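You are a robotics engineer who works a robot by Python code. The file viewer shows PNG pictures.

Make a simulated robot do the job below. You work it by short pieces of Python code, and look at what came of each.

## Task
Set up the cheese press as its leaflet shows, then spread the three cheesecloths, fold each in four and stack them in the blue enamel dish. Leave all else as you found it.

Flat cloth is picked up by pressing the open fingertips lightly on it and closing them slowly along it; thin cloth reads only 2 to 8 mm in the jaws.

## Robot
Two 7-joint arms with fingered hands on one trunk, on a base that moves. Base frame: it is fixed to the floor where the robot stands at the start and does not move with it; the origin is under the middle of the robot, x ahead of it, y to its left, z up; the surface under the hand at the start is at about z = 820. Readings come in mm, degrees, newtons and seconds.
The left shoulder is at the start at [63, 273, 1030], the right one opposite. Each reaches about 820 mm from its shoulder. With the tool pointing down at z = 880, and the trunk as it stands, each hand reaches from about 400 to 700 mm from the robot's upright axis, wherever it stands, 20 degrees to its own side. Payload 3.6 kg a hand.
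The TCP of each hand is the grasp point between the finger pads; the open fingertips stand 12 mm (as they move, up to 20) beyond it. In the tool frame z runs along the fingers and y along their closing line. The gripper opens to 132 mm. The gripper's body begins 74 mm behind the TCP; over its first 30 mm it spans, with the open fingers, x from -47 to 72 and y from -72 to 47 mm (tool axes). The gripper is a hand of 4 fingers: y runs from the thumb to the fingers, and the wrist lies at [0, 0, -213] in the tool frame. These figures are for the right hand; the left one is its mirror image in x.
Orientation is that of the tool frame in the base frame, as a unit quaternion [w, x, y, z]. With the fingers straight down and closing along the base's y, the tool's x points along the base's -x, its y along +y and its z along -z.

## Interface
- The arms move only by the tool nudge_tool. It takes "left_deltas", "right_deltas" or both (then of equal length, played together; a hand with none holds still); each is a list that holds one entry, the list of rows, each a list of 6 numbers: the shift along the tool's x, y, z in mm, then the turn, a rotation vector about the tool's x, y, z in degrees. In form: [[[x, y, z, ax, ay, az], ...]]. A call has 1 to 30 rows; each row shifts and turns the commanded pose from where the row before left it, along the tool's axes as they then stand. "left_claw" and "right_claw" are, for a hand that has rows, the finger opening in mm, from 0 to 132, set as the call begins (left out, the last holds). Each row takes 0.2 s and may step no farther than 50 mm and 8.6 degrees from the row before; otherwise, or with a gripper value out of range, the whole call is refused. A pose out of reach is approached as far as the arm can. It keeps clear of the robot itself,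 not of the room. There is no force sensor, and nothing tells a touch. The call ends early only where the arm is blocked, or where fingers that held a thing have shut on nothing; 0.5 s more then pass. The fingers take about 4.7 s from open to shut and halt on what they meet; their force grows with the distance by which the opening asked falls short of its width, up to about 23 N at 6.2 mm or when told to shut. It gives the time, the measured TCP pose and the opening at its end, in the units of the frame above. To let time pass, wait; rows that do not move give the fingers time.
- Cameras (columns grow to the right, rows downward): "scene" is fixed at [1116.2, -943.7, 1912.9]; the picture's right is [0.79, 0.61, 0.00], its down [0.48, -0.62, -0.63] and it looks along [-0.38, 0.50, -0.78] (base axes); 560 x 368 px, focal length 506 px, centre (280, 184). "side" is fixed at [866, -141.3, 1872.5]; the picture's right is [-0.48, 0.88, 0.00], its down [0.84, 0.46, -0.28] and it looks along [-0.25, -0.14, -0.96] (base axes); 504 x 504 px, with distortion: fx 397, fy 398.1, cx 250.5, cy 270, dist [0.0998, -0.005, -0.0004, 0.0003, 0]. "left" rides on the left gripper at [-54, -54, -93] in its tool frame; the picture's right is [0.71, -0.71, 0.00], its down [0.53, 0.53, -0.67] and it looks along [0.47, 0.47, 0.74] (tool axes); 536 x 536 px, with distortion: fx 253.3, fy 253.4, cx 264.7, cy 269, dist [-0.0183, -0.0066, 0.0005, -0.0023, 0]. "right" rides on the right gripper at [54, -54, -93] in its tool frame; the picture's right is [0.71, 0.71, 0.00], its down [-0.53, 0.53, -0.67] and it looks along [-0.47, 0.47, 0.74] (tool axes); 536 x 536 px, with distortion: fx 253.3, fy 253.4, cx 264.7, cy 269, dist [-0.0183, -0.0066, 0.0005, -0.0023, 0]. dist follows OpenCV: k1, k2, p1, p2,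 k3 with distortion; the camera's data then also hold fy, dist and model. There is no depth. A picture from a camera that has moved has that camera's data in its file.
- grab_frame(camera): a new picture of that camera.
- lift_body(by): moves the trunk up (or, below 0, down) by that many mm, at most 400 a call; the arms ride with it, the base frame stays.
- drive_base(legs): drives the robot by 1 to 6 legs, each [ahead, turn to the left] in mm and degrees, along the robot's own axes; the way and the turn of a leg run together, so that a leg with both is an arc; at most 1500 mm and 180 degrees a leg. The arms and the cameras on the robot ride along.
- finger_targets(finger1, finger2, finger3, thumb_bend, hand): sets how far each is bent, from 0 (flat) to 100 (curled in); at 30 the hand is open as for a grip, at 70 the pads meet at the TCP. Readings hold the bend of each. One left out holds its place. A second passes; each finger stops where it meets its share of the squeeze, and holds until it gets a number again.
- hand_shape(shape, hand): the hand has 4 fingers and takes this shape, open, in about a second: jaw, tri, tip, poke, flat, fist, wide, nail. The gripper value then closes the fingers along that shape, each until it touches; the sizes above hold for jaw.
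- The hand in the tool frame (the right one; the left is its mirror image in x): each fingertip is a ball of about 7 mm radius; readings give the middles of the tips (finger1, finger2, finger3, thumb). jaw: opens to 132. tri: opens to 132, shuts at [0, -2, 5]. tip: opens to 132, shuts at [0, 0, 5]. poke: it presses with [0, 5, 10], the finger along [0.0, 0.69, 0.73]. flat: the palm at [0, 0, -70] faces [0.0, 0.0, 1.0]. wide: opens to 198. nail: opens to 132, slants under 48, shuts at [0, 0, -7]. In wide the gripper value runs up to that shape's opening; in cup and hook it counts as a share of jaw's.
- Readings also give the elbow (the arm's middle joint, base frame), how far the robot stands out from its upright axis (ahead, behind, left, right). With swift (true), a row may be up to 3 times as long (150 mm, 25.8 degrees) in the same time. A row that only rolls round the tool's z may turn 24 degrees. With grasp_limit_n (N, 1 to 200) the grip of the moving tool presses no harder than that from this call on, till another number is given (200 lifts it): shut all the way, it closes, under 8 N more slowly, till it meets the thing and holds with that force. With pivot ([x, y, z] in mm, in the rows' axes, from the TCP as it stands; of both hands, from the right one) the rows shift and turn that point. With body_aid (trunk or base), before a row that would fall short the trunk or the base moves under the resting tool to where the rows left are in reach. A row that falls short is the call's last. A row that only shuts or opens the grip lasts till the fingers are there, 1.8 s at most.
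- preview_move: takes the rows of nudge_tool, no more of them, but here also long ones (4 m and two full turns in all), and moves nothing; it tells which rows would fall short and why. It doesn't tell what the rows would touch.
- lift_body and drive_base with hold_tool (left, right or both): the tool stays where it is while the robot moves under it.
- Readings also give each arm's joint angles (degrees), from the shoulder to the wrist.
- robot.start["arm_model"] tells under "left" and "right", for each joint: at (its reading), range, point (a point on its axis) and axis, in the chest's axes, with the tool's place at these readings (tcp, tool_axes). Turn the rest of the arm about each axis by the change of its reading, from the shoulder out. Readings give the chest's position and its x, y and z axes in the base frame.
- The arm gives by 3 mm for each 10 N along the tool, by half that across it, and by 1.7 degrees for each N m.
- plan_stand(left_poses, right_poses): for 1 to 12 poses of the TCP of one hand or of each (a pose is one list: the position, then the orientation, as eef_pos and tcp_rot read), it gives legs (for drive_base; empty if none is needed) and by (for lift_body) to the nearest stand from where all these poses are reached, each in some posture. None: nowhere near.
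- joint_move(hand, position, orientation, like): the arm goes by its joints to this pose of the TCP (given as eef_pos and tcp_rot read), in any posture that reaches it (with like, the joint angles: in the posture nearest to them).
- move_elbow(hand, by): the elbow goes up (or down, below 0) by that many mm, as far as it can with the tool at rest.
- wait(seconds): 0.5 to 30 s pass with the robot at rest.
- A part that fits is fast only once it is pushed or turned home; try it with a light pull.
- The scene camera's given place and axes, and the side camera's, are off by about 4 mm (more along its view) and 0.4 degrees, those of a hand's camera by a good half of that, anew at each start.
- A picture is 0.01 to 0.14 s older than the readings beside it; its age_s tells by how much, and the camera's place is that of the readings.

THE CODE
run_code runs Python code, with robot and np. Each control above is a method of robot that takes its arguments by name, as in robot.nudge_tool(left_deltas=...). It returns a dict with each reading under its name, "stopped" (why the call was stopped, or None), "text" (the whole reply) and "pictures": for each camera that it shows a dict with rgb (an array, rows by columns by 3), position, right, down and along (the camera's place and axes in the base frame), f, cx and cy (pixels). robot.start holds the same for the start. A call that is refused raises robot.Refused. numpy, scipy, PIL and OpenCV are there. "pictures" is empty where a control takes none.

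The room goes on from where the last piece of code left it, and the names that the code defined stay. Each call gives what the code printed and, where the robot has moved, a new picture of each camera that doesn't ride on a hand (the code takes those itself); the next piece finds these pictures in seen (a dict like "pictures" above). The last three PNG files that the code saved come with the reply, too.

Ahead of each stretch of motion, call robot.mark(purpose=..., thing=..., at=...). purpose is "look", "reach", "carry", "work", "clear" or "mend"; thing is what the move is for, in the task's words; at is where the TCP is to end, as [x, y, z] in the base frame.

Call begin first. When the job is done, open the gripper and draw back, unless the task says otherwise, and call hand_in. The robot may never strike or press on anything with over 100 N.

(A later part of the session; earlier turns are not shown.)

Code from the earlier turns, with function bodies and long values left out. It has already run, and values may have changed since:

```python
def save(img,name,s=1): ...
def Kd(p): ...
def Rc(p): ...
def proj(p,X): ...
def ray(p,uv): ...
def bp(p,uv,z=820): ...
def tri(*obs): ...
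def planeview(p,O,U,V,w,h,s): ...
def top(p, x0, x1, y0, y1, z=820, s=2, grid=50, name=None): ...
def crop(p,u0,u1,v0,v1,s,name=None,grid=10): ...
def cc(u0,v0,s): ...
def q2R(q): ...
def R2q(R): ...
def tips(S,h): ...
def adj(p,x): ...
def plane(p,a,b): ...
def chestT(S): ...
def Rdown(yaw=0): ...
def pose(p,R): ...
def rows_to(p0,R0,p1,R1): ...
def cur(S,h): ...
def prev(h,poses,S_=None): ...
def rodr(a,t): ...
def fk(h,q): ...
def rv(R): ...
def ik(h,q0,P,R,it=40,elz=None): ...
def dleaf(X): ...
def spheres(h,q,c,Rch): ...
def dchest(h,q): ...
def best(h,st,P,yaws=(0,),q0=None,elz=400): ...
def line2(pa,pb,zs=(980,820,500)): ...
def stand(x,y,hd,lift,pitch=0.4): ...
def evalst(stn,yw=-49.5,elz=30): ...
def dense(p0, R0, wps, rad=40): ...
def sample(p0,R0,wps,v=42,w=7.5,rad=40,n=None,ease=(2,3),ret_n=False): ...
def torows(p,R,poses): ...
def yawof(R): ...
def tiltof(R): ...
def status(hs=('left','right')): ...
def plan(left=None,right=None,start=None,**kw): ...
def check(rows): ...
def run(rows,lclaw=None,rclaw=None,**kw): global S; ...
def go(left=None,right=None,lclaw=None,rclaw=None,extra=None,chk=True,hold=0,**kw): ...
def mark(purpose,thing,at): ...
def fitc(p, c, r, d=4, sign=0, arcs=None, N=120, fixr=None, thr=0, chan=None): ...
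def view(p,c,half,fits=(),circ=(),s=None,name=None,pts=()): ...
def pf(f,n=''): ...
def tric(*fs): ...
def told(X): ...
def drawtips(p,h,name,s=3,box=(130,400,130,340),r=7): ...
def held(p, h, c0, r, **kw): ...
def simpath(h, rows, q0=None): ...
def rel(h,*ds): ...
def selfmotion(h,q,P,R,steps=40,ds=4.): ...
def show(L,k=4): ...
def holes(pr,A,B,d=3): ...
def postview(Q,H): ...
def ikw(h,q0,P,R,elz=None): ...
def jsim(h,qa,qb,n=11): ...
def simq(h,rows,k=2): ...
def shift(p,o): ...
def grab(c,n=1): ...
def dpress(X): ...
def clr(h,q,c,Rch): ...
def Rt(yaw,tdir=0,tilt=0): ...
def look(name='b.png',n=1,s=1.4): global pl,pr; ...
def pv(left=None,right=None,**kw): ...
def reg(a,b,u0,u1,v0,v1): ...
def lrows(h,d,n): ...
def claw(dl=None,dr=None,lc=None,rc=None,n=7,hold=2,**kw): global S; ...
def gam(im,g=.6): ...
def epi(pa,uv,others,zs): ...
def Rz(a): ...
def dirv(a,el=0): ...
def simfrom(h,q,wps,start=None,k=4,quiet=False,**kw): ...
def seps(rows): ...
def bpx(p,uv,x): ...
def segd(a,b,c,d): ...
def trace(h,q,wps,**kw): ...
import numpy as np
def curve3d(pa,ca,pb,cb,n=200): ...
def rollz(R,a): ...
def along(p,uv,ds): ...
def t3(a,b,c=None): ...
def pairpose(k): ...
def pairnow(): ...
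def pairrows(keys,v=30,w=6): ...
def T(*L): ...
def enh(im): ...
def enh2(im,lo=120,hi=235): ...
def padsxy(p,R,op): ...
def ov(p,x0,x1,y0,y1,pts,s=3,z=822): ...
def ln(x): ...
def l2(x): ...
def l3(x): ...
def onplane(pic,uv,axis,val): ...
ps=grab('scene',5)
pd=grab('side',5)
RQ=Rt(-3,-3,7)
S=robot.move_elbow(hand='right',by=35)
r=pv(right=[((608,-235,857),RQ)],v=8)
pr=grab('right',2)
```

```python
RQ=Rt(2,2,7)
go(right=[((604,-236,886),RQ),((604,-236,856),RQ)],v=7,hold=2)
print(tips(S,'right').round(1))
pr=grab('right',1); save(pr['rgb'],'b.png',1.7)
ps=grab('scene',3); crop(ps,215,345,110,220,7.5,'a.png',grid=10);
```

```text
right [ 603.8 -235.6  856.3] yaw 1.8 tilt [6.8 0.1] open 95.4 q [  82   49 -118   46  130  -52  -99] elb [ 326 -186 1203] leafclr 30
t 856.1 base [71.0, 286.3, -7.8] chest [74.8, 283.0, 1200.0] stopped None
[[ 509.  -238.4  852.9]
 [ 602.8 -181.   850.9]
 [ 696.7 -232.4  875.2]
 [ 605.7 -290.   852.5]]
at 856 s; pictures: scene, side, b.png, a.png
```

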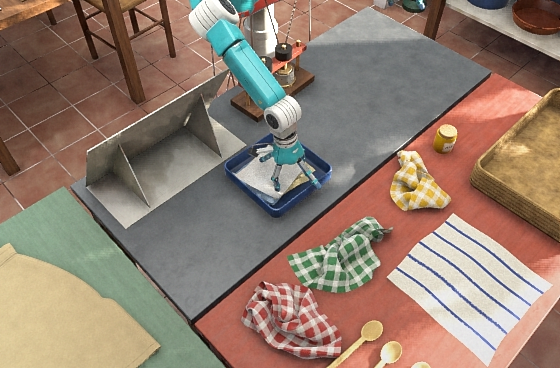

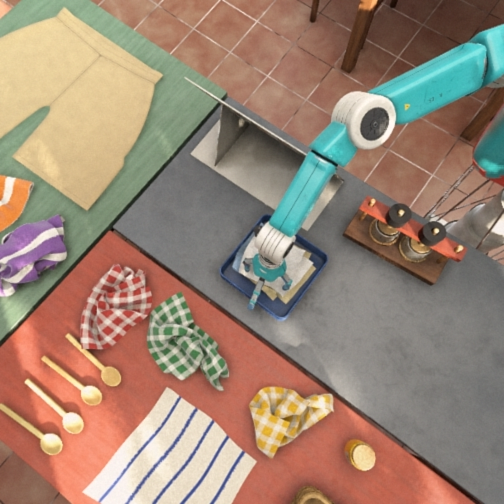

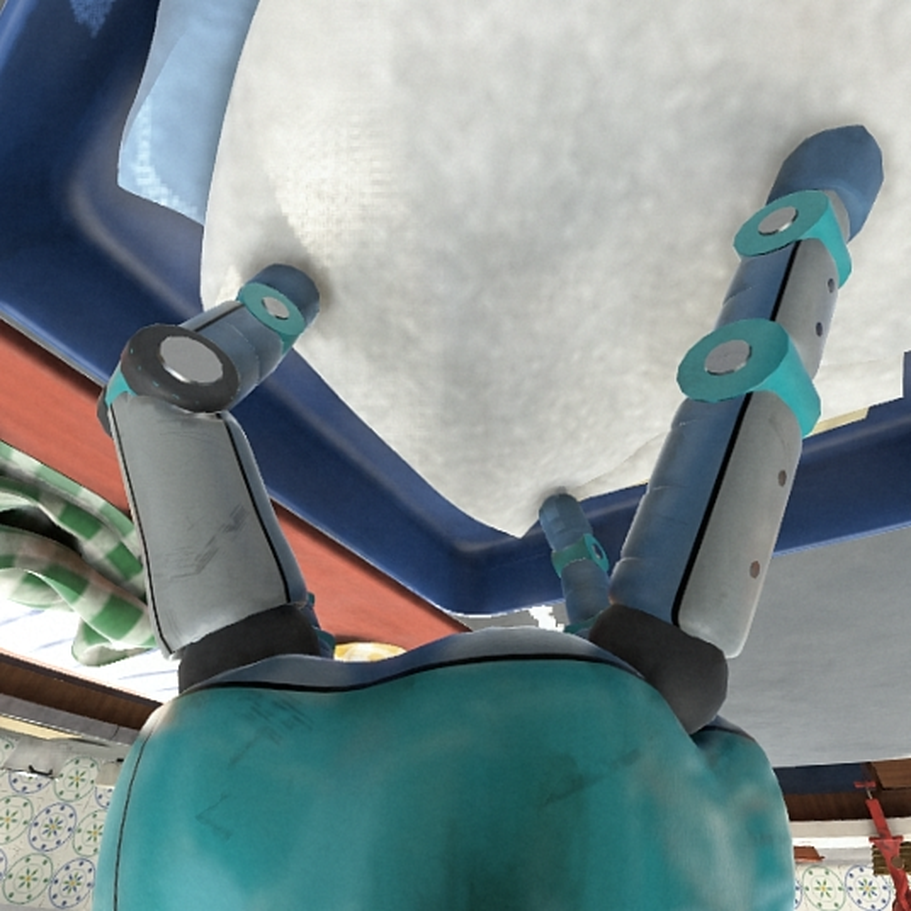

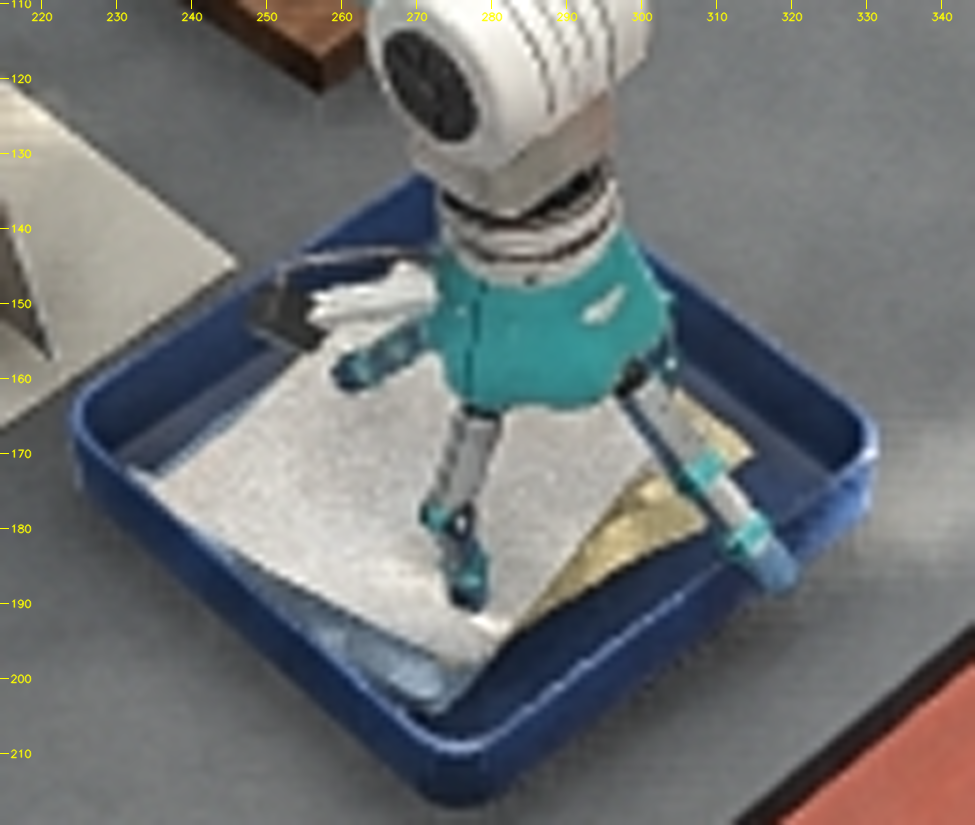

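```python
mark('clear','stack of cheesecloths',[545,-20,1030])
go(right=[((603,-236,900),RQ)],v=10)
r=pv(right=[((590,-200,965),Rt(0,0,4)),((545,-10,1030),Rdown(-5))],v=26); simq('right',r['right'],3)
r['left']=[[0.]*6]*len(r['right'])
run(r,lclaw=132,rclaw=132); status()
ps=grab('scene',6); pd=grab('side',6); pr=grab('right',2)
crop(ps,215,345,110,220,7.5,'a.png',grid=10); crop(pd,215,335,210,325,8,'c.png',grid=10); save(pr['rgb'],'b.png',1.6)
```

```text
right [ 602.7 -236.4  900.2] yaw 2.3 tilt [7.2 0.5] open 95.4 q [  86   54 -118   52  127  -54  -97] elb [ 316 -198 1236] leafclr 61
t 857.8 base [71.0, 286.3, -7.8] chest [74.7, 283.0, 1200.0] stopped None
13 every row is in reach
[ 601 -232  909] [  88   54 -118   54  127  -55  -95] [ 316 -198 1242] 67 0
[ 588 -190  964] [  98   57 -122   66  125  -59  -84] [ 308 -195 1293] 111 0
[ 571 -121  992] [ 106   56 -124   78  123  -59  -69] [ 308 -179 1329] 108 0
[ 554  -50 1016] [ 113   52 -124   86  124  -60  -57] [ 313 -154 1356] 123 0
[ 545  -10 1030] [ 116   50 -123   89  126  -61  -51] [ 317 -136 1369] 148 0
left [ 499.2  470.2 1009.1] yaw -4.9 tilt [ 0.3 -0. ] open 131.5 q [ 82  67 -76 119 -86  83 -19] elb [ 398  740 1257] leafclr 298
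right [ 545.2   -9.1 1029. ] yaw -5.2 tilt [ 0.2 -0.5] open 132.0 q [ 114   50 -120   89  123  -62  -49] elb [ 316 -141 1364] leafclr 149
t 860.7 base [71.0, 286.3, -7.8] chest [74.6, 283.4, 1200.5] stopped None
at 861 s; pictures: scene, side, a.png, c.png, b.png
```

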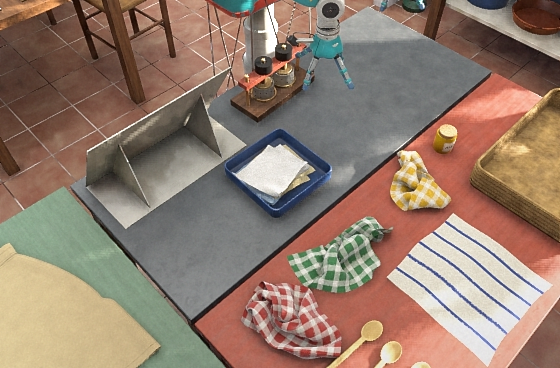

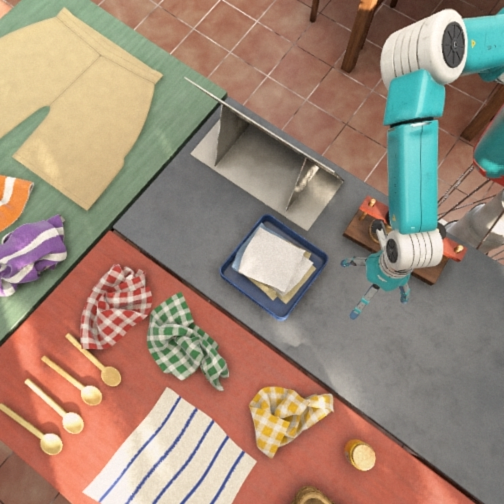

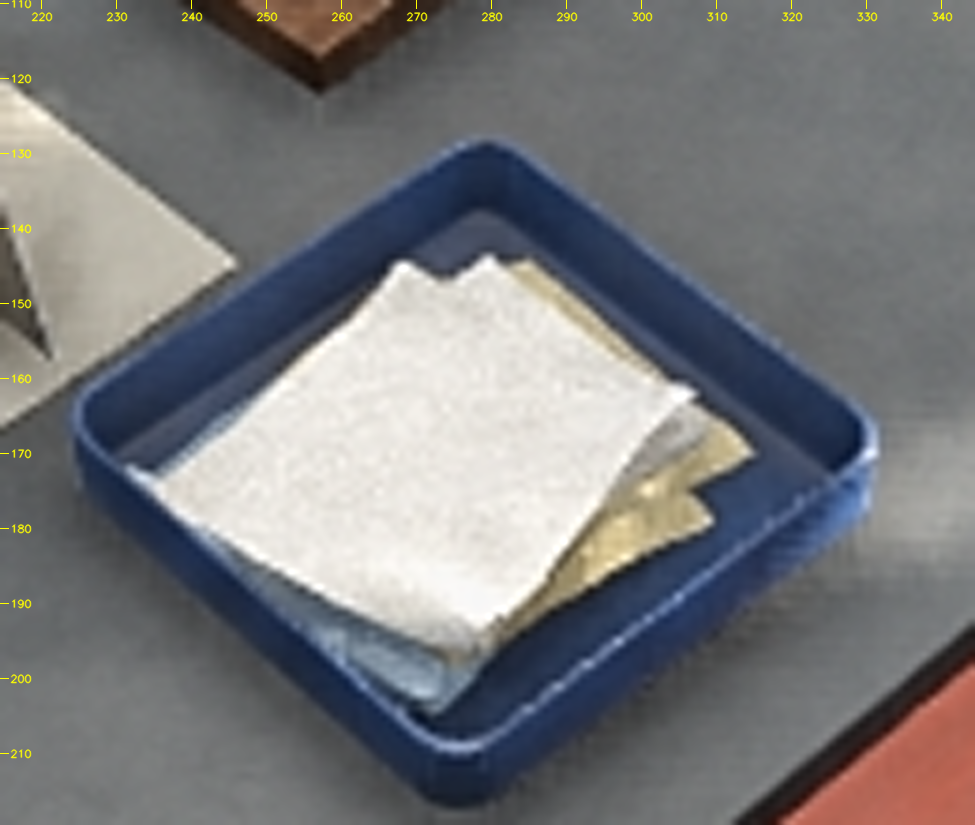

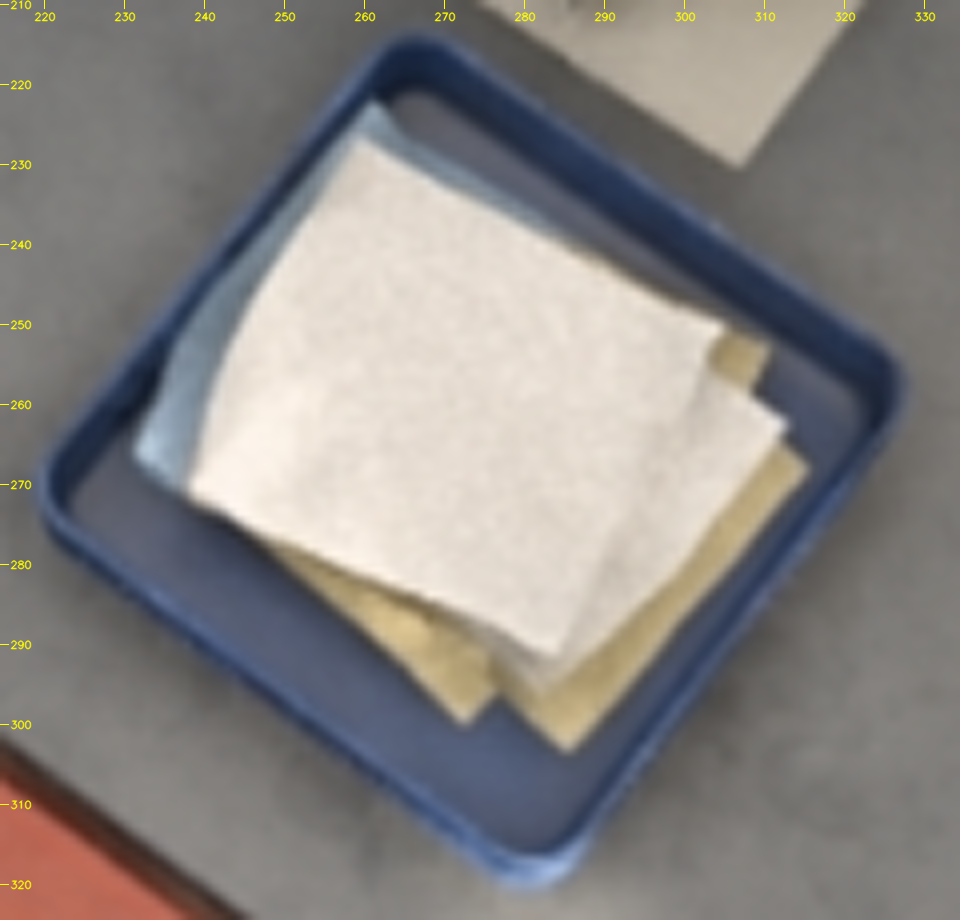

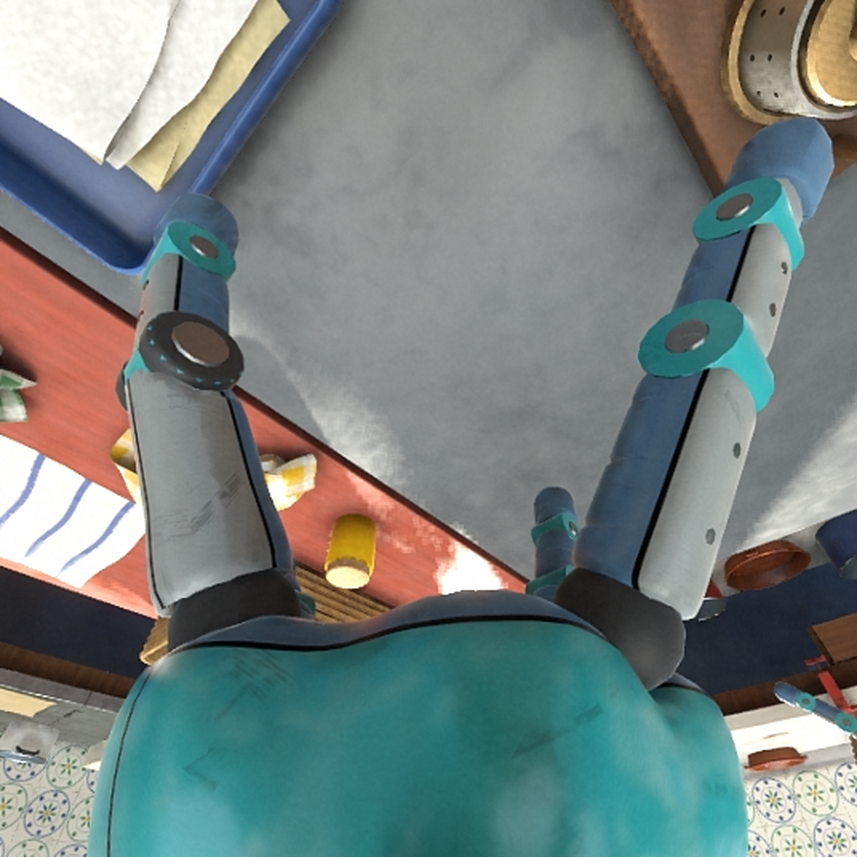

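```python
T((ps,(307,162)),(pd,(284,291))); T((ps,(279,194)),(pd,(238,271)))
s0=robot.start['pictures']['scene']['rgb']; d0=robot.start['pictures']['side']['rgb']
save(np.hstack([s0,ps['rgb']]),'a.png',1.5); save(np.hstack([d0,pd['rgb']]),'b.png',1.6)
crop(ps,215,335,25,130,8,'c.png',grid=0);
```

```text
[ 621. -173.  865.] [[-0.4, -0.2], [-0.1, 0.5]]
[ 628. -305.  862.] [[-0.0, 0.0], [0.0, 0.0]]
at 861 s; pictures: a.png, b.png, c.png
```

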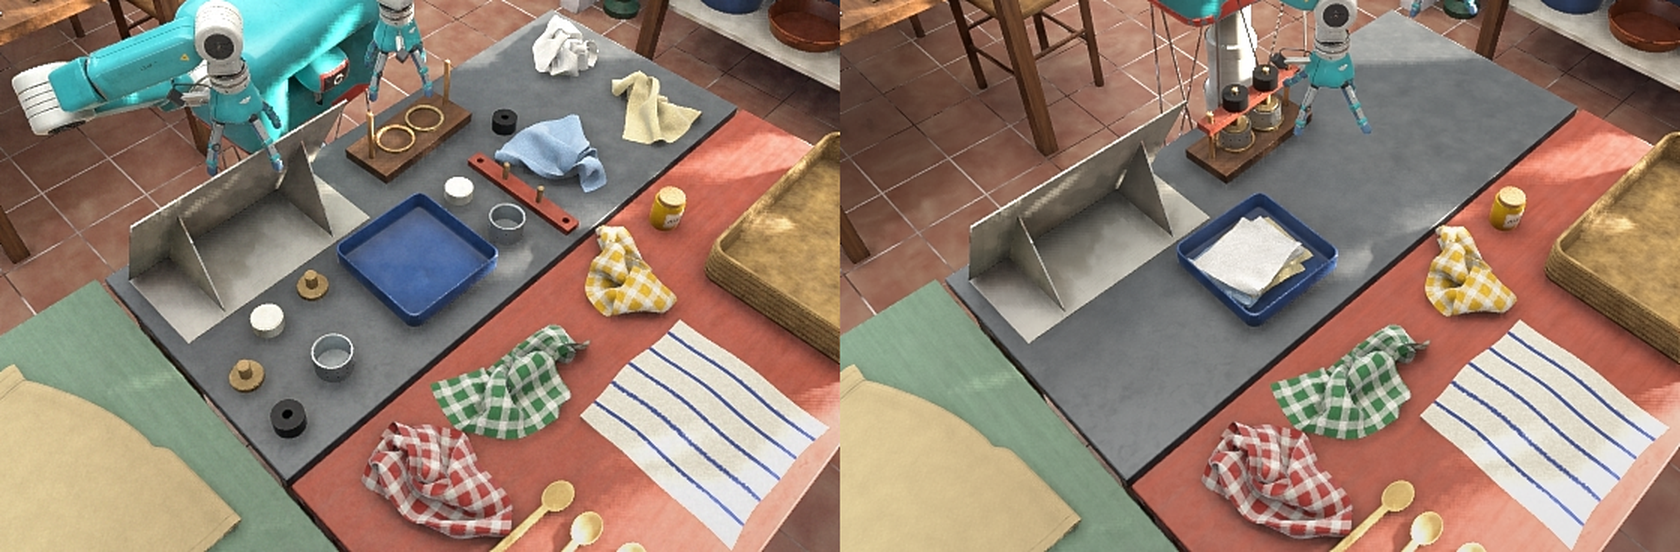

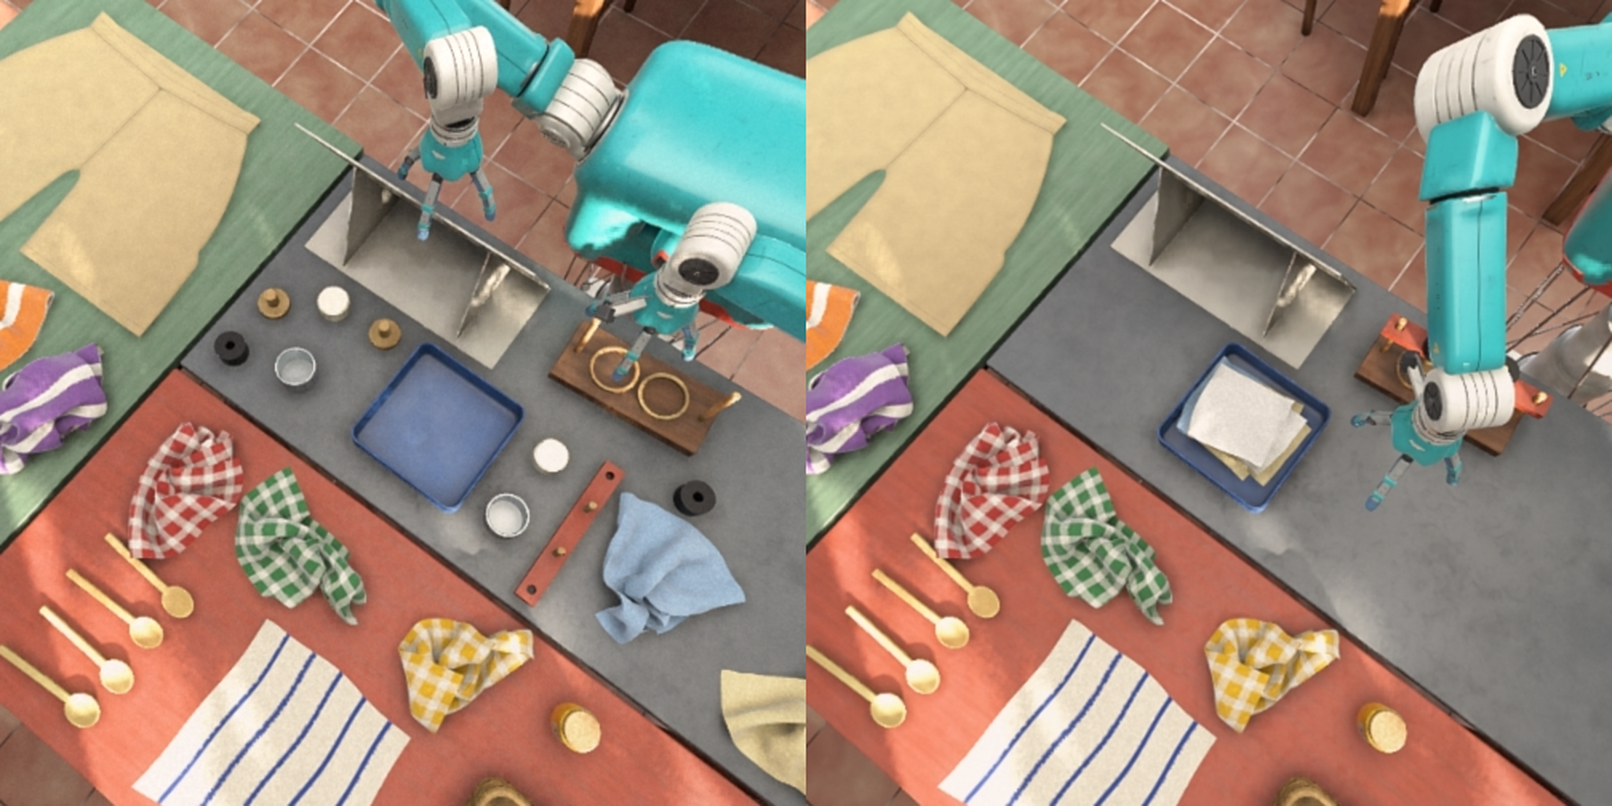

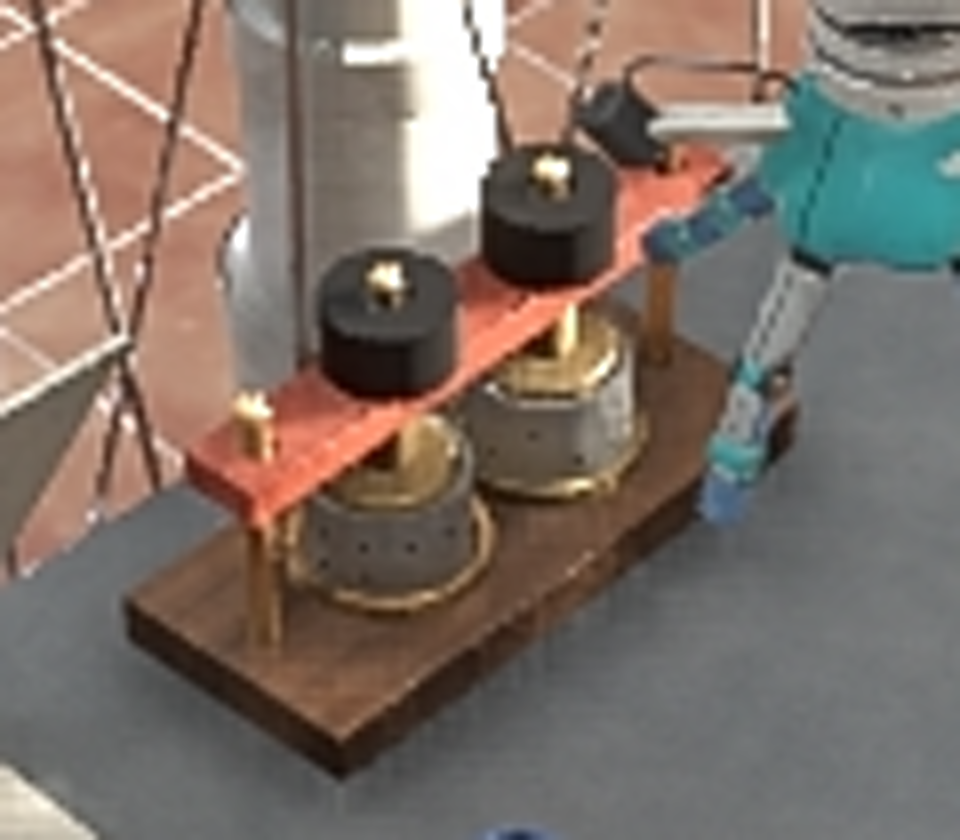

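Request:
hand_in()

```text
Handed in.
```

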